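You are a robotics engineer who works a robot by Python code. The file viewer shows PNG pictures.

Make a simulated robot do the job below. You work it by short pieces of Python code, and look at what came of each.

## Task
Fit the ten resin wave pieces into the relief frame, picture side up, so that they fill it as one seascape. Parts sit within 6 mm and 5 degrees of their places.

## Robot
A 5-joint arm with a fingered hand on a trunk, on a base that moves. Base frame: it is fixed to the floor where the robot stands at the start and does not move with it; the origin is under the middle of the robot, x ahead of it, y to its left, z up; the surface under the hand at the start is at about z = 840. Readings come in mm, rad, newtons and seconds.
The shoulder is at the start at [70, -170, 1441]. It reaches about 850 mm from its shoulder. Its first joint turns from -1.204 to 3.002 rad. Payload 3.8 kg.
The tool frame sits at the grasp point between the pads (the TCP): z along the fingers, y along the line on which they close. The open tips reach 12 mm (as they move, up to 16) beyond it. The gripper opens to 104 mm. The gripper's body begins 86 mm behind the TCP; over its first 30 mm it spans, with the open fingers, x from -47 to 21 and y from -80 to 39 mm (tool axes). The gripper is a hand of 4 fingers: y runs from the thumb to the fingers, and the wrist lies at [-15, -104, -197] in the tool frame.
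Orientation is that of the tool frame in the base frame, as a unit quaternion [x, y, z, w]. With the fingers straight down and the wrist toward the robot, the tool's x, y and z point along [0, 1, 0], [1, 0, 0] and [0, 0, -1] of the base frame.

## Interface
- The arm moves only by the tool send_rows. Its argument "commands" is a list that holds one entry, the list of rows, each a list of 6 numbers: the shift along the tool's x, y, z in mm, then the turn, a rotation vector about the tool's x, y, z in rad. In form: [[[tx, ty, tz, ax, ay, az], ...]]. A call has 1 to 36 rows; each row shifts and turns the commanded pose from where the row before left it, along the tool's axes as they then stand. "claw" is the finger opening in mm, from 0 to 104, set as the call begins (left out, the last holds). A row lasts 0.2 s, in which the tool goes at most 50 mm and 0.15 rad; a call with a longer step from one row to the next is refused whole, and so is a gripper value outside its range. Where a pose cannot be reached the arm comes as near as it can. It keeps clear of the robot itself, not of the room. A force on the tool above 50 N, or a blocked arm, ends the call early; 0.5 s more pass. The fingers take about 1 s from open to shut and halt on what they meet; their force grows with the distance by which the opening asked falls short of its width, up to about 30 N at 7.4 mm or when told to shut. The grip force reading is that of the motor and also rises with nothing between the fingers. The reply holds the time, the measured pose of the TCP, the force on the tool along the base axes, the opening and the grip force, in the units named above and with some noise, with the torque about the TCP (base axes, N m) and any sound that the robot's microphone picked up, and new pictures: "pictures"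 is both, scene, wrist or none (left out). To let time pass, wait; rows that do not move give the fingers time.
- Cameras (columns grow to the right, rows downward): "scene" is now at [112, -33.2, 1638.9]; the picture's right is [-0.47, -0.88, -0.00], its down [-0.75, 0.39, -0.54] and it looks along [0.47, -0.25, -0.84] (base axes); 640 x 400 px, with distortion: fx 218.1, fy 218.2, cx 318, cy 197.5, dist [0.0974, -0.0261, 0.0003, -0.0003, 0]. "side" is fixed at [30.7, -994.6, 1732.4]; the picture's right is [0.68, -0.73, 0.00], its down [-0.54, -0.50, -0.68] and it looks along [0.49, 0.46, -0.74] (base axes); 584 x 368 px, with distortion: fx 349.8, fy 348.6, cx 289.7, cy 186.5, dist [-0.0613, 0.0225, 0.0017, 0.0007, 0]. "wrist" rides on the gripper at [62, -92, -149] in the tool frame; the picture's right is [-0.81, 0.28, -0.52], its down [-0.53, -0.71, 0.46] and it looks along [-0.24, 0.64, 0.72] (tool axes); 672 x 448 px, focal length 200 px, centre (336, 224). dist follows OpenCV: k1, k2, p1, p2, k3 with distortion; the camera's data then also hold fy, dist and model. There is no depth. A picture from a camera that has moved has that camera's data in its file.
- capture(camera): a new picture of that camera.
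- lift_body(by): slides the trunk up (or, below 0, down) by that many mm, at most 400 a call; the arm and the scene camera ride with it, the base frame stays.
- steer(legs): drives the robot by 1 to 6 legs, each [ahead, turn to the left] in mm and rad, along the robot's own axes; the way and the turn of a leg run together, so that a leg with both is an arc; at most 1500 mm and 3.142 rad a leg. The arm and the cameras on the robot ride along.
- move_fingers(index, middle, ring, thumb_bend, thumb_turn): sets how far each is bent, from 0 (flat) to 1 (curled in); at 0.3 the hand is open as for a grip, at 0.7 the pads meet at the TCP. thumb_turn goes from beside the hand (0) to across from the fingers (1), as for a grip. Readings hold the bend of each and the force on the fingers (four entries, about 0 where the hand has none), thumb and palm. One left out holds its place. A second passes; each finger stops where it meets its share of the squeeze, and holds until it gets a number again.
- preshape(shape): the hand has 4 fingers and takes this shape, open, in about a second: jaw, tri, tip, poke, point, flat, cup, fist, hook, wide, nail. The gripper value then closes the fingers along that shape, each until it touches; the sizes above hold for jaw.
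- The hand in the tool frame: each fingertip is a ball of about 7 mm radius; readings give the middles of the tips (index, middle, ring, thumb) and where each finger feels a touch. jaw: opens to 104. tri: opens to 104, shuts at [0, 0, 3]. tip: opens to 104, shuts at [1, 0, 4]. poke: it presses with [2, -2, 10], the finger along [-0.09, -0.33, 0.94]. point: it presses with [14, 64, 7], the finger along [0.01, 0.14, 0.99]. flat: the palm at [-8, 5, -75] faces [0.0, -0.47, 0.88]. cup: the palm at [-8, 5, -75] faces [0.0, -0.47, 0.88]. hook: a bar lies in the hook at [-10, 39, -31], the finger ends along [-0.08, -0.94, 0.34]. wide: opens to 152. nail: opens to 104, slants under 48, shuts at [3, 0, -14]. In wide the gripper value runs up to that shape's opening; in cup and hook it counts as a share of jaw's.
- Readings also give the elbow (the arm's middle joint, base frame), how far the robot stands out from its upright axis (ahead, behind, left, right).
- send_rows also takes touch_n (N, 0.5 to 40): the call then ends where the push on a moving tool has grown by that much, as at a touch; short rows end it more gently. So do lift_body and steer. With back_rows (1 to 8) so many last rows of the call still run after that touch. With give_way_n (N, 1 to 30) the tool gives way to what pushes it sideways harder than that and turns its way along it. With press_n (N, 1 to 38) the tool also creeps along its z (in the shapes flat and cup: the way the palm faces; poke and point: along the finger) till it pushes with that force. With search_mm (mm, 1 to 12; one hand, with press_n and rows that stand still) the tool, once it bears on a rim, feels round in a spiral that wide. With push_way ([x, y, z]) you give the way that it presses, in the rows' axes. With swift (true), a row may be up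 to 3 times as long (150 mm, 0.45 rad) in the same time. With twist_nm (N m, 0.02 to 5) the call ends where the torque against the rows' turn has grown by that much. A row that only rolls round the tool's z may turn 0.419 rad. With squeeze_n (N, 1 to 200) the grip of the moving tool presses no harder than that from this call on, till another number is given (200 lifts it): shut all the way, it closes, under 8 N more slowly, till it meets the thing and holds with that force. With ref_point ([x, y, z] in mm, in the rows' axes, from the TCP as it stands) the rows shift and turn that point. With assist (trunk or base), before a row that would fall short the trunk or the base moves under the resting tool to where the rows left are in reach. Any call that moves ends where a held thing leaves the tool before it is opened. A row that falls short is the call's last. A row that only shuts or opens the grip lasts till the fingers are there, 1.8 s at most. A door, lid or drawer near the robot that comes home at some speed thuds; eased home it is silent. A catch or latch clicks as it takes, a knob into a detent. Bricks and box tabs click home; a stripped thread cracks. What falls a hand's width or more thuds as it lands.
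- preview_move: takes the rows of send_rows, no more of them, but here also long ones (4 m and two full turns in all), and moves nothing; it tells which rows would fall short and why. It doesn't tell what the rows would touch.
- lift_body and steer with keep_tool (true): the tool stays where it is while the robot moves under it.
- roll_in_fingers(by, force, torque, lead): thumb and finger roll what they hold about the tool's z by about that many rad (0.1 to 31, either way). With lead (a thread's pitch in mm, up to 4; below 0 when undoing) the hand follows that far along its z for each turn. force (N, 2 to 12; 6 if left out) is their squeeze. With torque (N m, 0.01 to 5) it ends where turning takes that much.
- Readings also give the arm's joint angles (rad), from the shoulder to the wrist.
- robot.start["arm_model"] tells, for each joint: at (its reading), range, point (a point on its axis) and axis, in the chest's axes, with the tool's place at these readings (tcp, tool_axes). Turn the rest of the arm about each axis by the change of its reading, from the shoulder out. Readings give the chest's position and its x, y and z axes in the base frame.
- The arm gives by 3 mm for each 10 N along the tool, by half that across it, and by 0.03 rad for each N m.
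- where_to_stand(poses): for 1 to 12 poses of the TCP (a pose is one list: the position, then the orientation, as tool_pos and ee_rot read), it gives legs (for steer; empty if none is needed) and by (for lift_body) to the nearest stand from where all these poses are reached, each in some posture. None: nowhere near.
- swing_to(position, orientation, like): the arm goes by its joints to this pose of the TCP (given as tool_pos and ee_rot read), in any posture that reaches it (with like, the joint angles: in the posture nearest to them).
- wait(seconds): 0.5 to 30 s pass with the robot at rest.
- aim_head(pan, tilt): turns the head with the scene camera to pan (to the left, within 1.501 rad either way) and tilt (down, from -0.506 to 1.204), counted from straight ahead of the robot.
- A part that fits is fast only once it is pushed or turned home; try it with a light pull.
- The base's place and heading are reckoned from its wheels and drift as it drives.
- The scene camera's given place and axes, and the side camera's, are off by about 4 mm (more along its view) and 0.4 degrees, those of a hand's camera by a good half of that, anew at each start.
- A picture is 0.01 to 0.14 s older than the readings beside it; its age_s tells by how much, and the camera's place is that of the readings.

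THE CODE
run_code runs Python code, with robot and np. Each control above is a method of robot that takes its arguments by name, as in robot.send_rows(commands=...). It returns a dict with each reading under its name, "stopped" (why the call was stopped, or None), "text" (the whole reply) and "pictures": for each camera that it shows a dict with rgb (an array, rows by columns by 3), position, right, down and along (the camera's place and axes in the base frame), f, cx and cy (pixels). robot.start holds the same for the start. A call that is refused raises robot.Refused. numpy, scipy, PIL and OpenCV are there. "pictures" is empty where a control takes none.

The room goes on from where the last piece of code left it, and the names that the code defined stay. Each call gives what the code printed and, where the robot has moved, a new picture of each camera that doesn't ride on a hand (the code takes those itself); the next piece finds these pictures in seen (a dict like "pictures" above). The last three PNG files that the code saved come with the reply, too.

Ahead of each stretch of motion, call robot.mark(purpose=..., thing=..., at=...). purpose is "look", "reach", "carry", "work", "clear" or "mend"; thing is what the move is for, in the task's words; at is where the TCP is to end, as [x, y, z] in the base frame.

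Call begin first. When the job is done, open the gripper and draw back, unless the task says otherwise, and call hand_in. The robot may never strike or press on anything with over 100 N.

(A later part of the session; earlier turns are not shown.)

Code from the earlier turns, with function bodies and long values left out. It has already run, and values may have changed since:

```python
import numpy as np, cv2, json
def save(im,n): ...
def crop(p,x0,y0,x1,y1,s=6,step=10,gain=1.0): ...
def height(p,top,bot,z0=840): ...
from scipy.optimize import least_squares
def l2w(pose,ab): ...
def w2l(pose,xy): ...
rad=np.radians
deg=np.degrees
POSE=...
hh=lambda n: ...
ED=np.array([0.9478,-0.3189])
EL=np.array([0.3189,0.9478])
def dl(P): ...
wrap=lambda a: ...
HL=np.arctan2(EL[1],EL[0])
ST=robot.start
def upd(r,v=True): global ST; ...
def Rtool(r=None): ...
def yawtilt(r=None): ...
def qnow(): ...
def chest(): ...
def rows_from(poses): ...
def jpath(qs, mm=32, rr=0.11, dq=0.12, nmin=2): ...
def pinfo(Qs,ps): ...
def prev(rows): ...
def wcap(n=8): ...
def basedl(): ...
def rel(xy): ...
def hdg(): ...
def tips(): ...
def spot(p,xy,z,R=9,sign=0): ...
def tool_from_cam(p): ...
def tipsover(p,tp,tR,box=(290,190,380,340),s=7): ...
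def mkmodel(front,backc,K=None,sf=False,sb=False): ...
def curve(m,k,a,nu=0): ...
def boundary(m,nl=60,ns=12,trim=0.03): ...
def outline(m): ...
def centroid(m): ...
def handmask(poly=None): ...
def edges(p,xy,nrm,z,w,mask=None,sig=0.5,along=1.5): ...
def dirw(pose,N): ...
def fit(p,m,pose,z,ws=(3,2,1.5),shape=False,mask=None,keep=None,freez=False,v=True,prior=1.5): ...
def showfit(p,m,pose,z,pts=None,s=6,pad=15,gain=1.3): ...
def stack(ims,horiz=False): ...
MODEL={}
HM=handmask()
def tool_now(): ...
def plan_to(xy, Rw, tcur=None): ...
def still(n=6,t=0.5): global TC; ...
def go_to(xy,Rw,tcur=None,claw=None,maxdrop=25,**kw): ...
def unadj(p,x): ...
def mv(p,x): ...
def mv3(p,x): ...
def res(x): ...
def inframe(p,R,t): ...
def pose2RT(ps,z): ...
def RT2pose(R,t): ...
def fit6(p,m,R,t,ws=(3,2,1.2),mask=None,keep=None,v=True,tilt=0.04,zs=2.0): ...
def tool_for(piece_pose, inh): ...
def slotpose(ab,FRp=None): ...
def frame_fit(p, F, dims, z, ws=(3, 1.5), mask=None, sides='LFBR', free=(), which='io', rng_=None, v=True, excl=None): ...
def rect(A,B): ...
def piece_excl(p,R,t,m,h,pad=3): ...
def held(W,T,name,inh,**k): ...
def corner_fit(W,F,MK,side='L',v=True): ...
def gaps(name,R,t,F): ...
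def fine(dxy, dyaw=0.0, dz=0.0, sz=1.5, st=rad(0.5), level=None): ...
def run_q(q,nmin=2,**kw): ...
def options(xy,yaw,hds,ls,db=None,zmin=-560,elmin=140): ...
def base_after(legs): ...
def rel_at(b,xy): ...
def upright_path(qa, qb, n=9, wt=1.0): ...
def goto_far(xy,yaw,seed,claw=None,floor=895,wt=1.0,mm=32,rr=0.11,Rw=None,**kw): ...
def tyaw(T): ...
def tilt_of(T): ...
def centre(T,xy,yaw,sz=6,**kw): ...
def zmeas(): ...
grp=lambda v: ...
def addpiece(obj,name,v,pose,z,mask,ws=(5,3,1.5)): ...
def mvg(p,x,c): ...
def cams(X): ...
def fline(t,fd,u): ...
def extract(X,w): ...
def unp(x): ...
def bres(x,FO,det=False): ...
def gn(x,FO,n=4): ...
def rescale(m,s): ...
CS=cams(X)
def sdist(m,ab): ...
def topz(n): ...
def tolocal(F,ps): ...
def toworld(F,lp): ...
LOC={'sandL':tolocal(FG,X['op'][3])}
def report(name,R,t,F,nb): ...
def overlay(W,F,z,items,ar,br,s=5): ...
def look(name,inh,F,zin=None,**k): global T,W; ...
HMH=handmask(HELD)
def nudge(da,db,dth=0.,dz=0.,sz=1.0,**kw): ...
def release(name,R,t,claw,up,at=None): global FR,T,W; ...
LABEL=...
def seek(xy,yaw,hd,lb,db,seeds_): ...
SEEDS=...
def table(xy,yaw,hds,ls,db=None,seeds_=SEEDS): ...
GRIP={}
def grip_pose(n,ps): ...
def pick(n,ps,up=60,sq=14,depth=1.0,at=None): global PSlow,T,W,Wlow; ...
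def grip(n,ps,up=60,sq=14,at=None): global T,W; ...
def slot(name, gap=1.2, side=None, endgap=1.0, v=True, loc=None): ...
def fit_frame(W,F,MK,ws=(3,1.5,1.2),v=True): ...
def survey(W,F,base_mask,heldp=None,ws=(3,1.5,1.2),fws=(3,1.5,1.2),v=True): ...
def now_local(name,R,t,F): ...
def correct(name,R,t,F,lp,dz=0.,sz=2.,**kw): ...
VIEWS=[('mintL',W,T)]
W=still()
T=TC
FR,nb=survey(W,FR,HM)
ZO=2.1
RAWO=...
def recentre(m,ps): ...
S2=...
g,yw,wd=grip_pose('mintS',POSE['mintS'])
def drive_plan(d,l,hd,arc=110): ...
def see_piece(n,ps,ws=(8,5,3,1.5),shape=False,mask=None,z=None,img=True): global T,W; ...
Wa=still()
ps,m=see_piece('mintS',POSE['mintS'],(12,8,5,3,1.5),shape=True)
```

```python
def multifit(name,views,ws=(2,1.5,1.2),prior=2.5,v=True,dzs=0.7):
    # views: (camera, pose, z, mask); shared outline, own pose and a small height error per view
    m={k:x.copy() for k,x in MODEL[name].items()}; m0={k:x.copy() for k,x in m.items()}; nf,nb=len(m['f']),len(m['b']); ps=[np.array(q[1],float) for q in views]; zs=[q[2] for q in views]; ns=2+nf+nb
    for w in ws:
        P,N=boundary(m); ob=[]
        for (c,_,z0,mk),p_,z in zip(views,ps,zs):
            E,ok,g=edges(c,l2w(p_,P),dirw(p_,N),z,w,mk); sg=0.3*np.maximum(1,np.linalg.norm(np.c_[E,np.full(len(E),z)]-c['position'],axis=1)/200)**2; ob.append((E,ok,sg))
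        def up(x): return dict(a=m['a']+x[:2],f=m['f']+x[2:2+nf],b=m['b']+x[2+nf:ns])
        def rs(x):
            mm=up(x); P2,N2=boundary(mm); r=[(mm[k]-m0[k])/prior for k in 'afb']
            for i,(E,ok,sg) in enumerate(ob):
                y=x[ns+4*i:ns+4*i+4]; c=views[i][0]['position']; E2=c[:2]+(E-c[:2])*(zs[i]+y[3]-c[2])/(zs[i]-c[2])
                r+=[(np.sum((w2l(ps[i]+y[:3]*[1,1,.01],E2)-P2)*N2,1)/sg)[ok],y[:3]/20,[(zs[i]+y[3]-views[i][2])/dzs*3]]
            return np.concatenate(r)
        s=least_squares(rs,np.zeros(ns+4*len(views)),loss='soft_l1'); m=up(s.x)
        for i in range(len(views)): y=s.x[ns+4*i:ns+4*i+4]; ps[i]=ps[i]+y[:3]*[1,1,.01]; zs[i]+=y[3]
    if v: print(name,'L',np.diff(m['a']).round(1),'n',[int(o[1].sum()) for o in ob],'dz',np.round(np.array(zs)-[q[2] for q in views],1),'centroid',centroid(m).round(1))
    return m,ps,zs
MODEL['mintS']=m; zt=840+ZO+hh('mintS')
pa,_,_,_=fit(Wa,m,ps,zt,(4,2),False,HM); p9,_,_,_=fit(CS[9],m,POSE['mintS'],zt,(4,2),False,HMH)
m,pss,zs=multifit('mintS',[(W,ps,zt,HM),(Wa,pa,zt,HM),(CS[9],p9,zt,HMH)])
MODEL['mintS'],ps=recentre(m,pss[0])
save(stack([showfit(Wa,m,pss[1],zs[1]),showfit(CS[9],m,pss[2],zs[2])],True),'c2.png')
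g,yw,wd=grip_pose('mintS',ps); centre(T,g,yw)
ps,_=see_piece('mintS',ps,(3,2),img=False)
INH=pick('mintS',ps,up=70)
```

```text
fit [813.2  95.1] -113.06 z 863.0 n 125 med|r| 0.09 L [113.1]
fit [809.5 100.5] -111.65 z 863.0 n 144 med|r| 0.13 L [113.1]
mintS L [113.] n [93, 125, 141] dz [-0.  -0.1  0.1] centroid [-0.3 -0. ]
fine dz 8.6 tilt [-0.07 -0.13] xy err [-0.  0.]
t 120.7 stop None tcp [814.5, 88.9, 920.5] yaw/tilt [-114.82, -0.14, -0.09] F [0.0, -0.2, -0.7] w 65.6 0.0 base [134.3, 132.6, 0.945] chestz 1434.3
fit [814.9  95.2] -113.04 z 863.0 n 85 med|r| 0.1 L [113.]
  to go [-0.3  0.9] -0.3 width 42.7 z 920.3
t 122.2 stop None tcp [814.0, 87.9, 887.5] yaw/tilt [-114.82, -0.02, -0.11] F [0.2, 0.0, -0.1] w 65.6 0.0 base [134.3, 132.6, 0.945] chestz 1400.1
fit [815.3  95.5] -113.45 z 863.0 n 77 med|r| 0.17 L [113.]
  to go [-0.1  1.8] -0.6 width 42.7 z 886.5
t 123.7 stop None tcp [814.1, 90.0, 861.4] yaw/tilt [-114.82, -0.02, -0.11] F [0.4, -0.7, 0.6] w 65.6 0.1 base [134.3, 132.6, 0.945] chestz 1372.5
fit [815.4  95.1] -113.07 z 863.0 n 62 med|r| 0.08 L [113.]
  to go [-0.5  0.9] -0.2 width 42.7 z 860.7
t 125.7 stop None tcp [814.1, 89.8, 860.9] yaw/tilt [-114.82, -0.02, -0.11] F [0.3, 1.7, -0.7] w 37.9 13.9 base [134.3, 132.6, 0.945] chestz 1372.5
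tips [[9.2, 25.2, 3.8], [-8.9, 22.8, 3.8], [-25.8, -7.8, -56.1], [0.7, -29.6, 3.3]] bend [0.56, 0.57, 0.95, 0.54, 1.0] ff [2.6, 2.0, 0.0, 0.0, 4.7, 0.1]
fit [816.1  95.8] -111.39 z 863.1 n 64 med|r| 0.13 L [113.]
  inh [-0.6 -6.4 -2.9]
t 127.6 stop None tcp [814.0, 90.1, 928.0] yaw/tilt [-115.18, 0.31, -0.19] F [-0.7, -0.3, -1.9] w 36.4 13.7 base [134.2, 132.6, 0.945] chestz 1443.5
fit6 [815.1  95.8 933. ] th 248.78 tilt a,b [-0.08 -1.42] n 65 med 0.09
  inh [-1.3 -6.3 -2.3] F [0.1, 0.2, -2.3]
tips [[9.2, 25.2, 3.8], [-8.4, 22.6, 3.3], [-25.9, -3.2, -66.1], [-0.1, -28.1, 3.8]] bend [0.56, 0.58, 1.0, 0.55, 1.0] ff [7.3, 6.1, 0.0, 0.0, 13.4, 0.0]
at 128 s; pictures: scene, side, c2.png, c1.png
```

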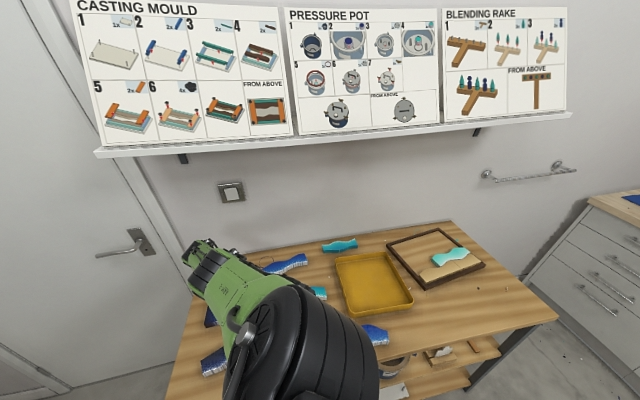

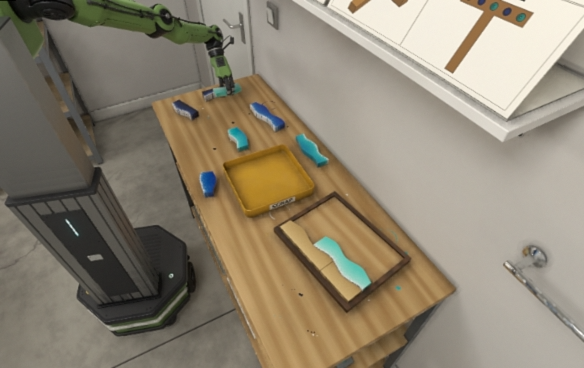

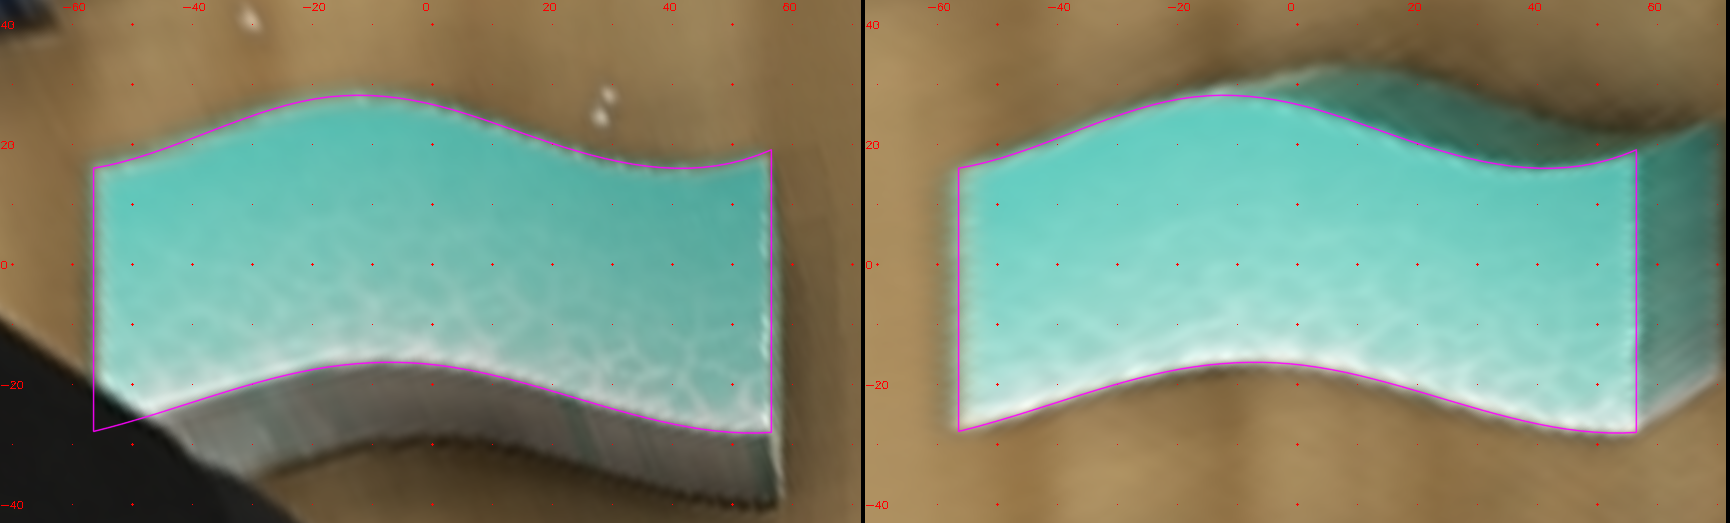

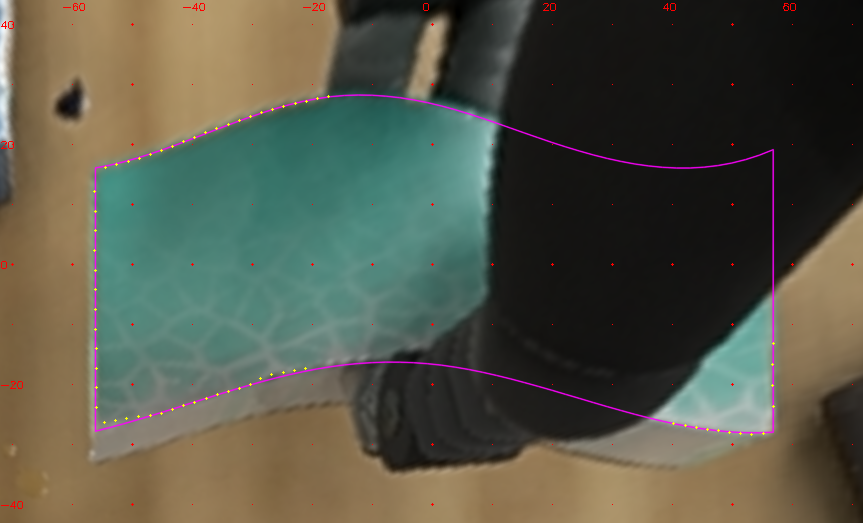

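```python
print('tray',height(CS[0],(176.5,96),(177.3,117)))
def best_stand(xy,yaw,hds,ls,db,zt=-480,seeds_=SEEDS):
    out=[]
    for hd in hds:
        for lb in ls:
            r=seek(xy,yaw,hd,lb,db,seeds_)
            if r: out.append((abs(r[1]['z']-zt),hd,lb,r[0],r[1]))
    out.sort(key=lambda o:o[0]); print('stand',out[0][1:]); return out[0][1:]
lp=slot('mintS',gap=1.3)
xy,Rw=tool_for(toworld(FR,lp),INH); ty=np.arctan2(Rw[1,1],Rw[0,1])
hd,lb,qs,k=best_stand(xy,ty,(60,),range(-900,-700,8),80,-490,SEEDS[:1])
legs=drive_plan(80,lb+10,hd)
```

```text
tray (np.float64(37.5), array([ 0.4, -0.4]), array([ 527.7, -207.4]))
slot [-94.7 -43.5] -0.26 front [1.3 1.3 1.4 1.5 1.6 1.6 1.7 1.7] wall [ 0.2 -0. ] mate [ 0.4 -0.2] back 128.1
stand (60, -788, array([ 0.293,  0.618,  1.171, -1.241,  1.172]), {'z': -489, 'sv': np.float64(0.162), 'mg': np.float64(0.77), 'el': 232})
legs [[-110.0, 0.331], [-728.967, 0.0], [-110.0, -0.226]] max d 89
at 128 s; pictures: none, as the robot has not moved
```

```python
upd(robot.steer(legs=legs)); print(basedl())
goto_far(xy,0,qs,Rw=Rw,floor=908,rr=0.09)
INH,R_,t_,FR,nb,E=look('mintS',INH,FR,None,fws=(8,4,2,1.5)); VIEWS.append(('mintS',W,T))
save(crop(W,0,0,672,448,2,0,1.2),'c2.png')
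```

```text
t 134.6 stop None tcp [521.8, -738.2, 930.0] yaw/tilt [-108.53, 0.36, 0.06] F [0.0, -0.5, -1.0] w 35.3 13.9 base [-159.3, -773.5, 1.053] chestz 1442.7
[  95.68 -783.92   60.33]
[ 0.235  0.619  1.24  -1.268  1.216] {'z': -494, 'sv': np.float64(0.169), 'mg': np.float64(0.74), 'el': 232}
rows 24 z -512 -517 -494 -494 tilt 1.3 sv 0.228 ymin -616
t 139.9 stop None tcp [541.8, -616.1, 949.3] yaw/tilt [-13.9, 0.25, 0.05] F [0.1, 0.5, -0.6] w 35.4 13.6 base [-159.3, -773.4, 1.053] chestz 1442.9
fit6 [ 532.2 -614.5  952.2] th -9.62 tilt a,b [-0.91 -2.4 ] n 65 med 0.07
  inh [-0.3 -7.3 -3.7] tcp [ 539.3 -615.9  948.5] F [0.6, 0.1, -1.4]
frame [ 557.4 -719.7] -10.56 {'Lo': (70, -0.01), 'Ro': (20, -0.59), 'Fo': (70, 0.01), 'Bo': (15, 0.52)}
   sandL [-57.6 -89.3] 0.02 ends [-150.9   36. ] n 142 moved [-0.2  0. ] -0.06
   sandS [ 93.5 -87.3] 0.3 ends [ 37.6 149.3] n 115 moved [-0.1  0.2] 0.38
   mintL [ 56.1 -44.9] 0.65 ends [-37.3 149.1] n 116 moved [0.7 0.1] 0.05
   top  front [3.6 0.9 1.1 0.6 0.5 1.  2.4] right [4.6 5.6] left [-4.2 -3.5] z [954.2 952.5]
   bot  front [ 3.8  0.3  0.3 -0.2 -0.4  0.2  1.6] right [4.9 5.5] left [-4.5 -3.7] z [935.4 933.6]
at 140 s; pictures: scene, side, c2.png
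```

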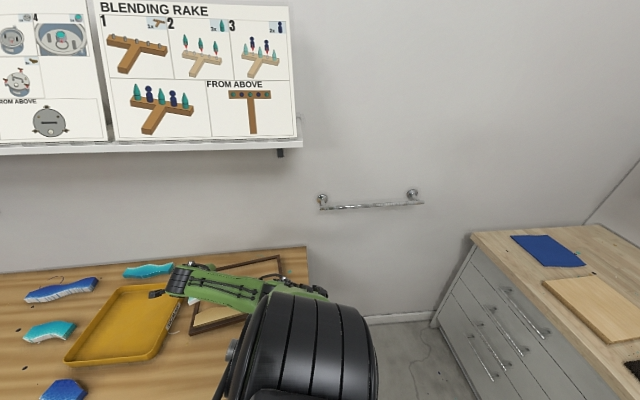

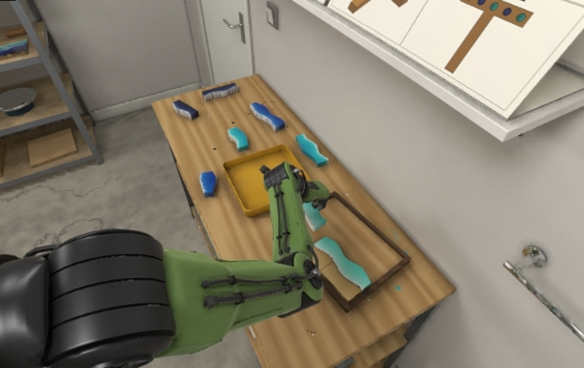

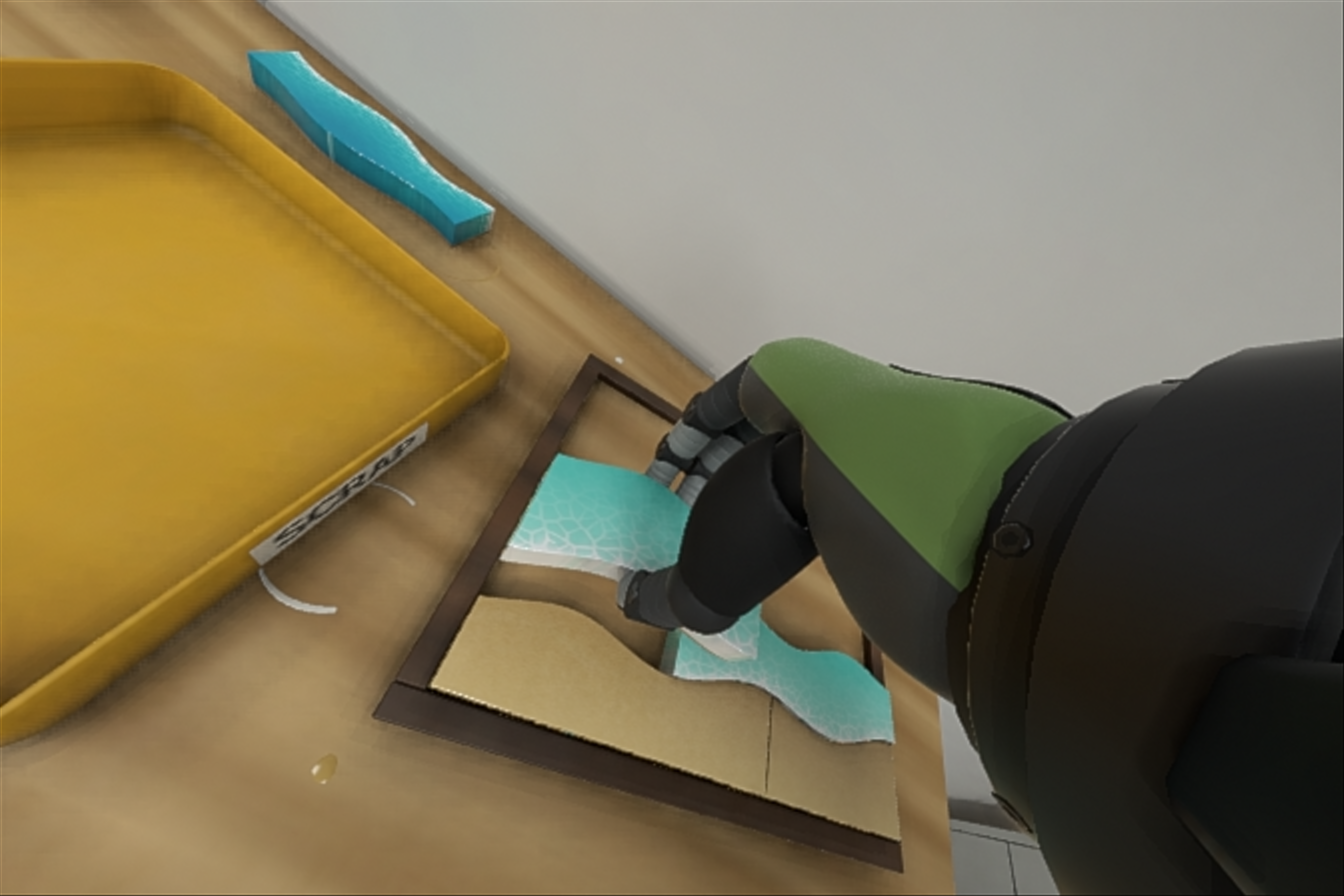

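```python
for n in nb: LOC[n]=tolocal(FR,nb[n])
lp=slot('mintS',gap=1.5); lp[0]-=0.7
correct('mintS',R_,t_,FR,lp,sz=6)
upd(robot.wait(seconds=0.5),False)
upd(robot.lift_body(by=float(899-ST['tool_pos'][2])))
INH,R_,t_,FR,nb,E=look('mintS',INH,FR,-3.0); VIEWS.append(('mintS',W,T))
save(crop(W,200,190,440,380,6,10,1.3),'c1.png')
```

```text
slot [-94.3 -43.1] -0.36 front [1.6 1.5 1.6 1.8 2.  2.1 2.2 2.1] wall [0.6 0.3] mate [0.8 0.3] back 127.7
  now [-98.9 -44.6] 0.93 shift [3.9 1.4] -1.29
fine dz -0.1 tilt [-0.01  0.  ] xy err [0. 0.]
t 141.3 stop None tcp [543.0, -619.9, 947.9] yaw/tilt [-15.11, -0.09, -0.07] F [0.1, 0.5, -1.3] w 35.0 14.0 base [-159.3, -773.4, 1.053] chestz 1442.9
t 143.0 stop None tcp [541.0, -619.1, 900.0] yaw/tilt [-15.11, 0.0, 0.0] F [-1.2, 0.1, -1.7] w 35.2 13.6 base [-159.3, -773.4, 1.053] chestz 1393.8
fit6 [ 533.3 -617.3  902.7] th -11.81 tilt a,b [-0.21 -0.29] n 65 med 0.06
  inh [-0.4 -7.2 -2.9] tcp [ 540.4 -618.7  899.8] F [-0.3, 0.3, -0.8]
frame [ 557.5 -718.6] -10.5 {'Lo': (69, -0.04), 'Fo': (67, -0.06)}
   sandL [-57.3 -89.2] -0.14 ends [-150.5   36.4] n 114 moved [0.4 0.1] -0.16
   sandS [ 92.8 -87.3] 0.03 ends [ 36.9 148.7] n 112 moved [-0.7  0. ] -0.26
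   mintL [ 57.1 -44.5] 0.66 ends [-36.3 150. ] n 67 moved [1.  0.4] 0.01
   top  front [3.5 3.1 2.9 2.5 2.  1.8 2. ] right [3.2 2.6] left [-0.1 -1.1] z [903.  902.6]
   bot  front [3.4 3.1 2.8 2.4 1.9 1.7 1.9] right [3.2 2.6] left [-0.1 -1.1] z [884.1 883.7]
at 144 s; pictures: scene, side, c1.png
```

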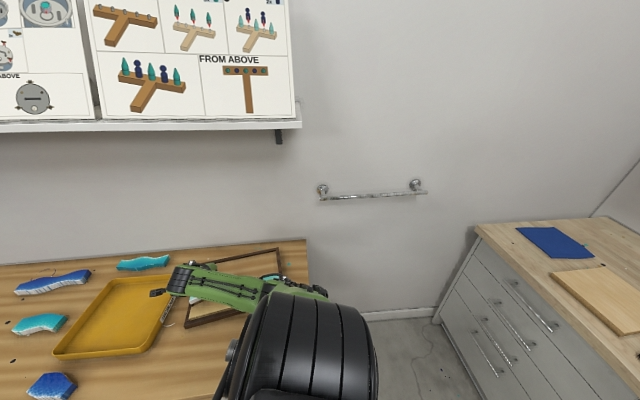

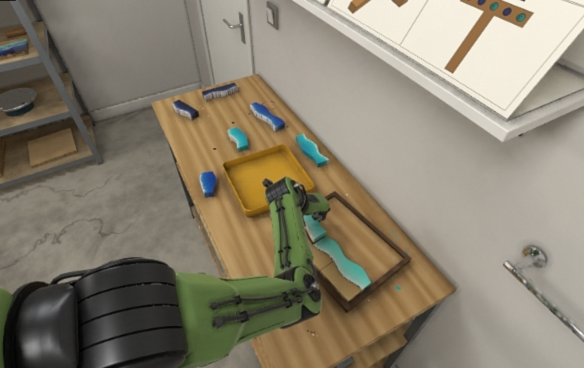

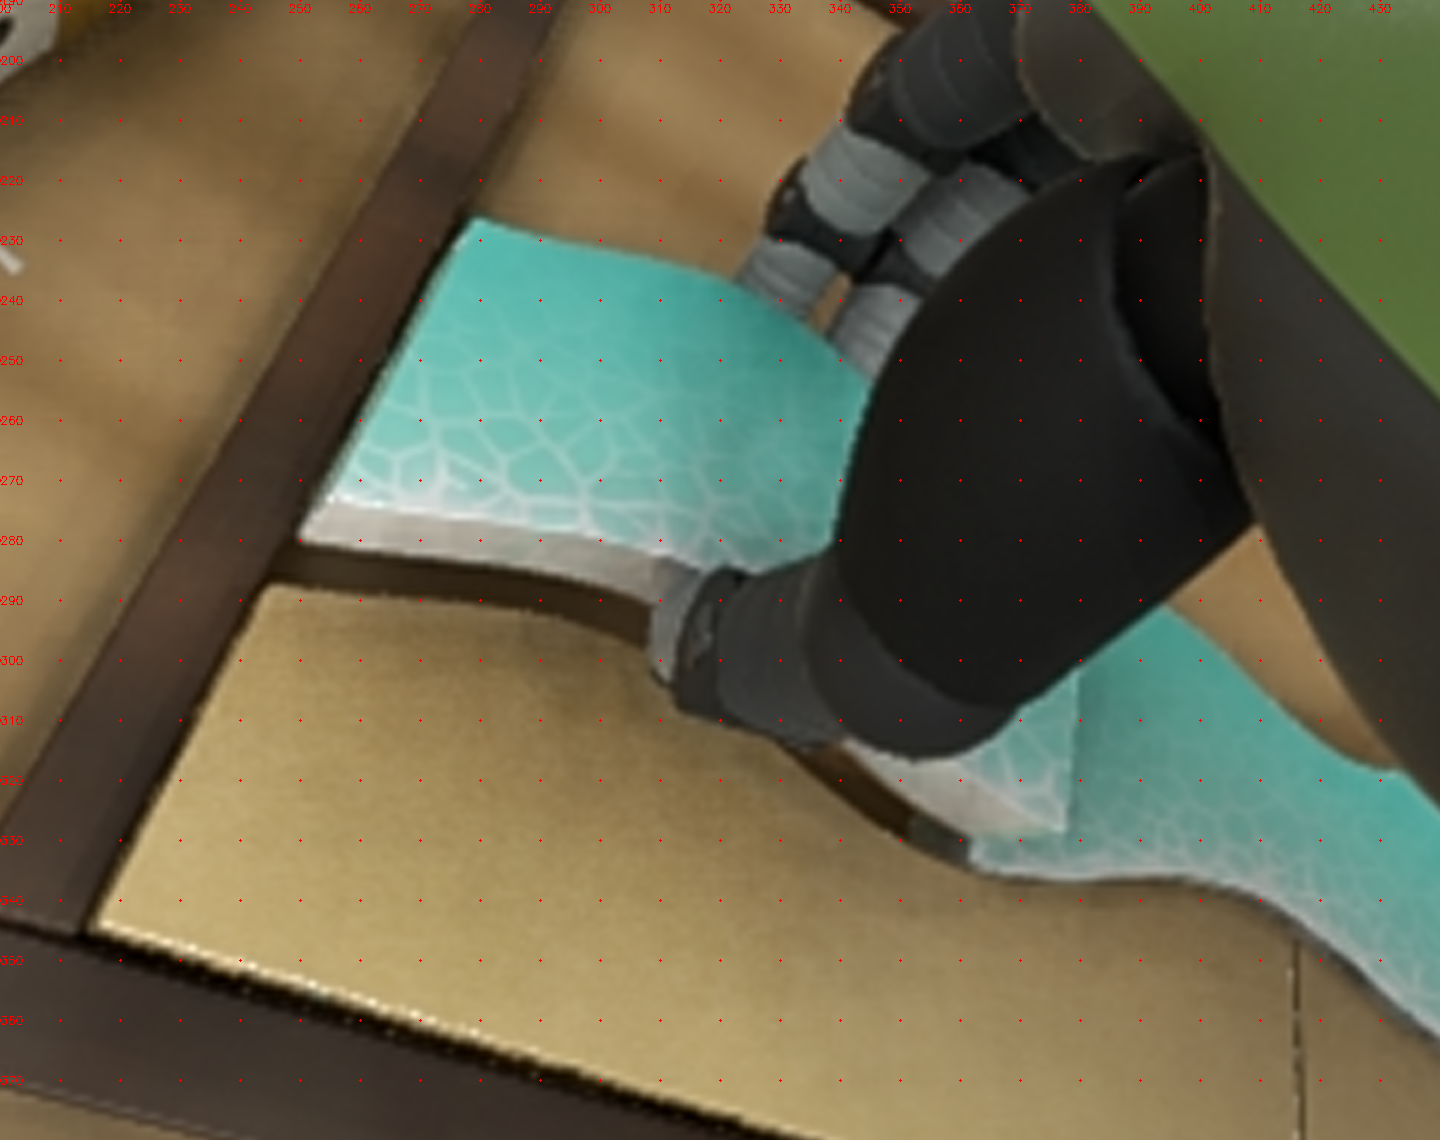

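```python
upd(robot.lift_body(by=float(887.3-zmeas()),touch_n=3))
INH,R_,t_,FR,nb,E=look('mintS',INH,FR,-3.0); VIEWS.append(('mintS',W,T))
lp=slot('mintS',gap=0.2); lp[0]+=0.3; lp[2]=rad(0.0)
correct('mintS',R_,t_,FR,lp,dz=float(np.clip(887.3-zmeas(),0,1.5)),sz=0.2)
INH,R_,t_,FR,nb,E=look('mintS',INH,FR,-3.0); VIEWS.append(('mintS',W,T))
save(crop(W,200,190,440,380,6,10,1.3),'c1.png')
```

```text
t 144.8 stop None tcp [542.2, -618.9, 886.3] yaw/tilt [-15.11, -0.18, -0.14] F [-0.6, 0.3, -2.4] w 35.2 14.0 base [-159.3, -773.4, 1.053] chestz 1383.5
fit6 [ 533.9 -617.7  890.2] th -11.67 tilt a,b [-0.71 -0.96] n 66 med 0.05
  inh [-0.5 -7.1 -2.9] tcp [ 540.9 -619.1  887.3] F [-1.0, -0.1, -1.5]
frame [ 557.4 -719.3] -10.57 {'Lo': (70, -0.03), 'Fo': (59, -0.08), 'Bo': (17, 0.95)}
   sandL [-57.3 -89.2] -0.08 ends [-150.5   36.4] n 99 moved [0.4 0.1] -0.1
   sandS [ 92.4 -87.3] -0.15 ends [ 36.5 148.3] n 104 moved [-1.1  0. ] -0.45
   mintL [ 56.3 -44.6] 0.69 ends [-37.1 149.2] n 54 moved [0.2 0.3] 0.05
   top  front [4.  3.7 3.5 3.1 2.6 2.5 2.8] right [2.6 3.2] left [-0.4 -1.3] z [891.4 890. ]
   bot  front [3.8 3.5 3.2 2.7 2.2 2.1 2.5] right [2.8 3. ] left [-0.7 -1.5] z [872.5 871.1]
slot [-94.3 -44.6] -0.45 front [0.2 0.2 0.3 0.4 0.5 0.7 0.7 0.5] wall [0.6 0.3] mate [0.8 0.1] back 129.1
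  now [-95.7 -41.9] -1.1 shift [ 1.7 -2.7] 1.1
fine dz 0.4 tilt [-0.28  0.06] xy err [0. 0.]
t 146.2 stop None tcp [536.7, -617.7, 887.8] yaw/tilt [-14.13, 0.2, 0.3] F [-0.3, 1.0, -0.7] w 35.2 13.8 base [-159.3, -773.4, 1.053] chestz 1383.6
fit6 [ 531.1 -618.8  890.7] th -10.96 tilt a,b [-0.51 -0.47] n 66 med 0.05
  inh [-0.2 -7.1 -2.8] tcp [ 538.  -620.3  887.9] F [0.6, 0.3, -0.8]
frame [ 558.1 -719.5] -10.53 {'Lo': (70, -0.07), 'Fo': (59, -0.09)}
   sandL [-57.2 -89.5] 0.07 ends [-150.5   36.4] n 94 moved [ 0.4 -0.2] 0.05
   sandS [ 92.5 -87.8] 0.56 ends [ 36.6 148.3] n 113 moved [-1.  -0.5] 0.26
   mintL [ 57.4 -44.6] 0.62 ends [-36.  150.4] n 53 moved [1.3 0.3] -0.03
   top  front [0.2 0.1 0.3 0.4 0.6 0.5 0.4] right [1.8 1. ] left [0.9 0.6] z [891.4 890.4]
   bot  front [ 0.1 -0.   0.2  0.2  0.4  0.3  0.4] right [2.  1.2] left [0.7 0.4] z [872.5 871.5]
at 147 s; pictures: scene, side, c1.png
```

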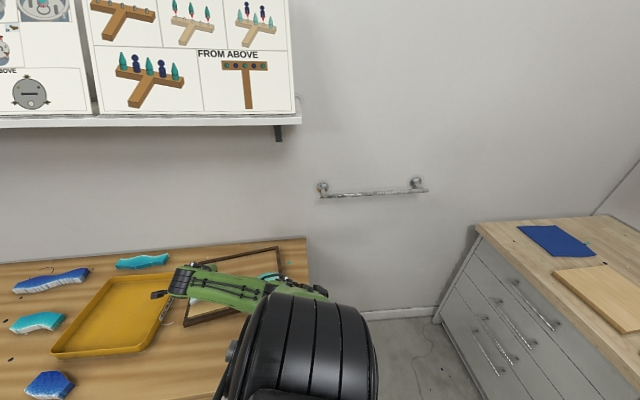

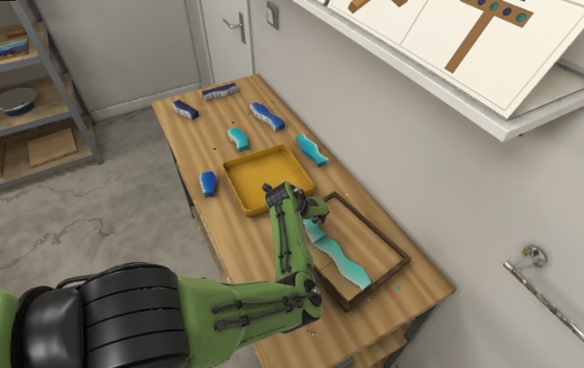

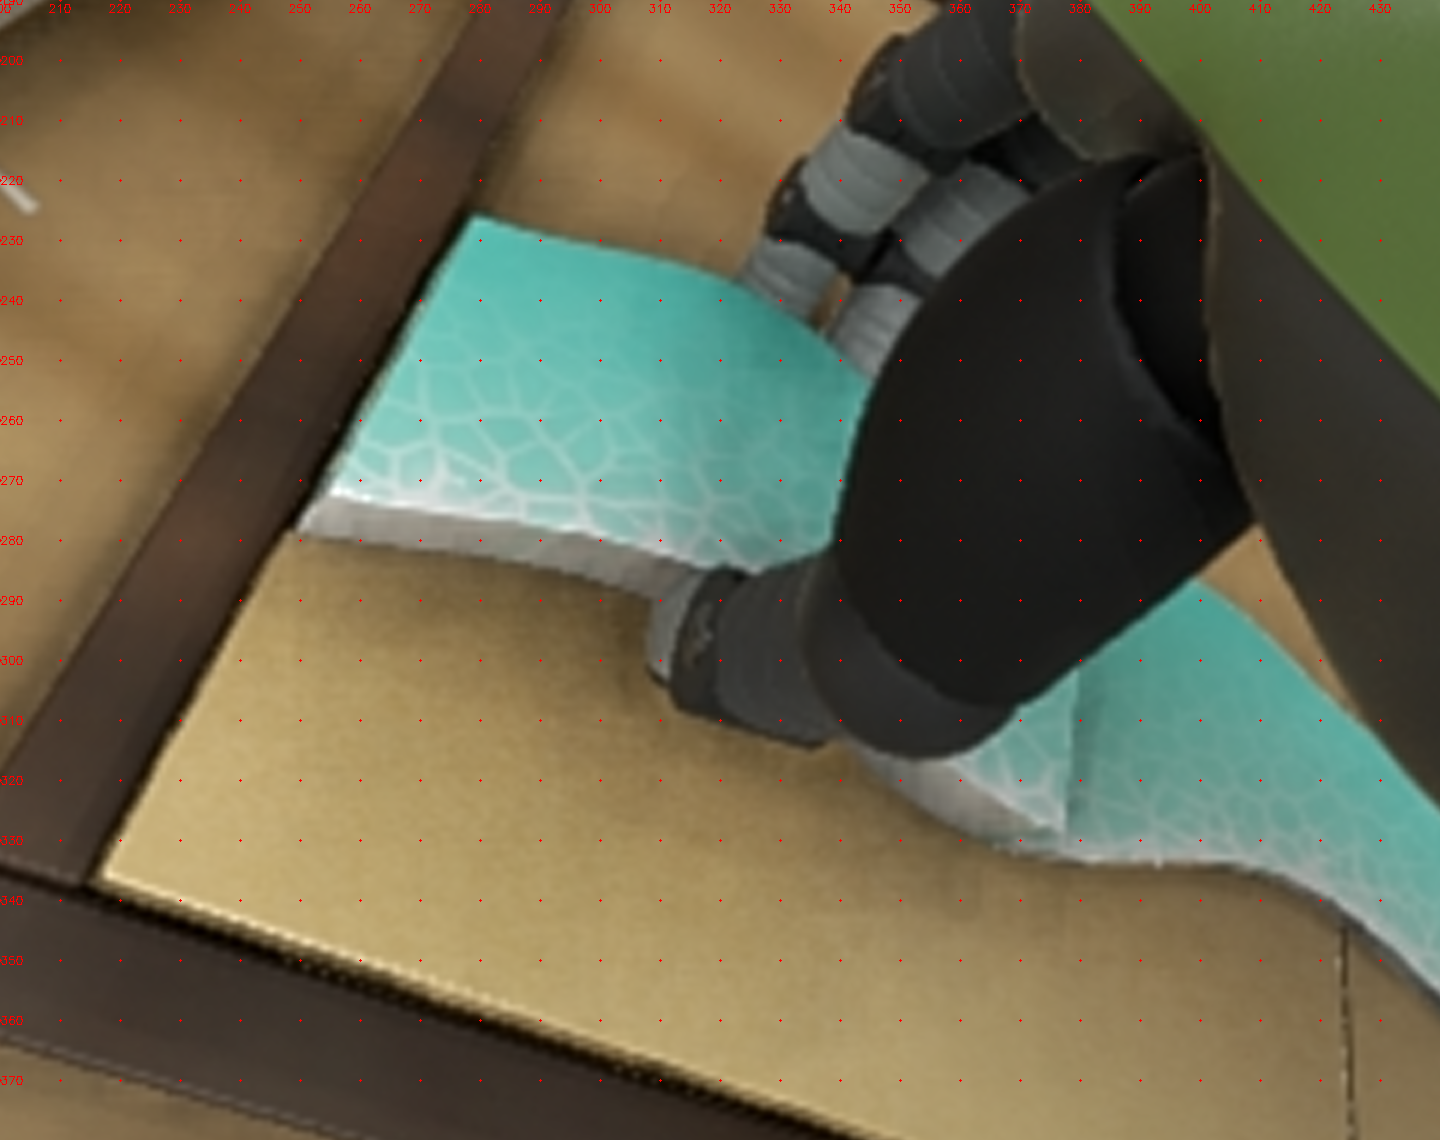

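```python
def after(up=70,box=(-175,175),br=(-135,125),s=4.2):
    global W,T,FR,nb
    upd(robot.lift_body(by=up))
    W=still(); T=TC; VIEWS.append((None,W,T)); FR,nb=survey(W,FR,HM,ws=(4,2,1.2))
    for n in nb: LOC[n]=tolocal(FR,nb[n])
    z=max(topz(n) for n in nb); save(overlay(W,FR,z,[(n,nb[n]) for n in nb if topz(n)==z],box,br,s),'c2.png')
R2,t2=release('mintS',R_,t_,55,70); VIEWS.append((None,W,T))
save(crop(W,200,190,440,380,6,10,1.3),'c1.png')
after(70)
```

```text
t 147.9 stop None tcp [536.6, -617.7, 888.1] yaw/tilt [-14.13, 0.2, 0.3] F [0.8, 0.5, -0.4] w 54.7 0.1 base [-159.3, -773.4, 1.053] chestz 1383.6
fit6 [ 532.  -619.   878.8] th -9.92 tilt a,b [-0.28 -0.96] n 69 med 0.06
  top should be 878.0
t 149.8 stop None tcp [538.7, -619.8, 957.1] yaw/tilt [-14.22, 0.04, 0.32] F [0.0, -0.3, 0.7] w 55.3 0.1 base [-159.3, -773.4, 1.053] chestz 1452.0
frame [ 557.8 -719.9] -10.59 {'Lo': (70, -0.02), 'Ro': (11, -0.3), 'Fo': (70, -0.02), 'Bo': (16, 0.02)}
   sandL [-58.  -89.5] 0.12 ends [-151.2   35.7] n 126 moved [-0.3 -0.2] 0.1
   sandS [ 92.8 -87.3] 0.14 ends [ 37.  148.7] n 115 moved [-0.6 -0. ] -0.15
   mintL [ 56.3 -44.9] 0.65 ends [-37.1 149.2] n 109 moved [ 0.2 -0. ] 0.0
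   mintS [-94.3 -44.3] 0.29 ends [-150.5  -37.5] n 91 moved [-0.2 -0.3] -0.32
at 150 s; pictures: scene, side, c1.png, c2.png
```

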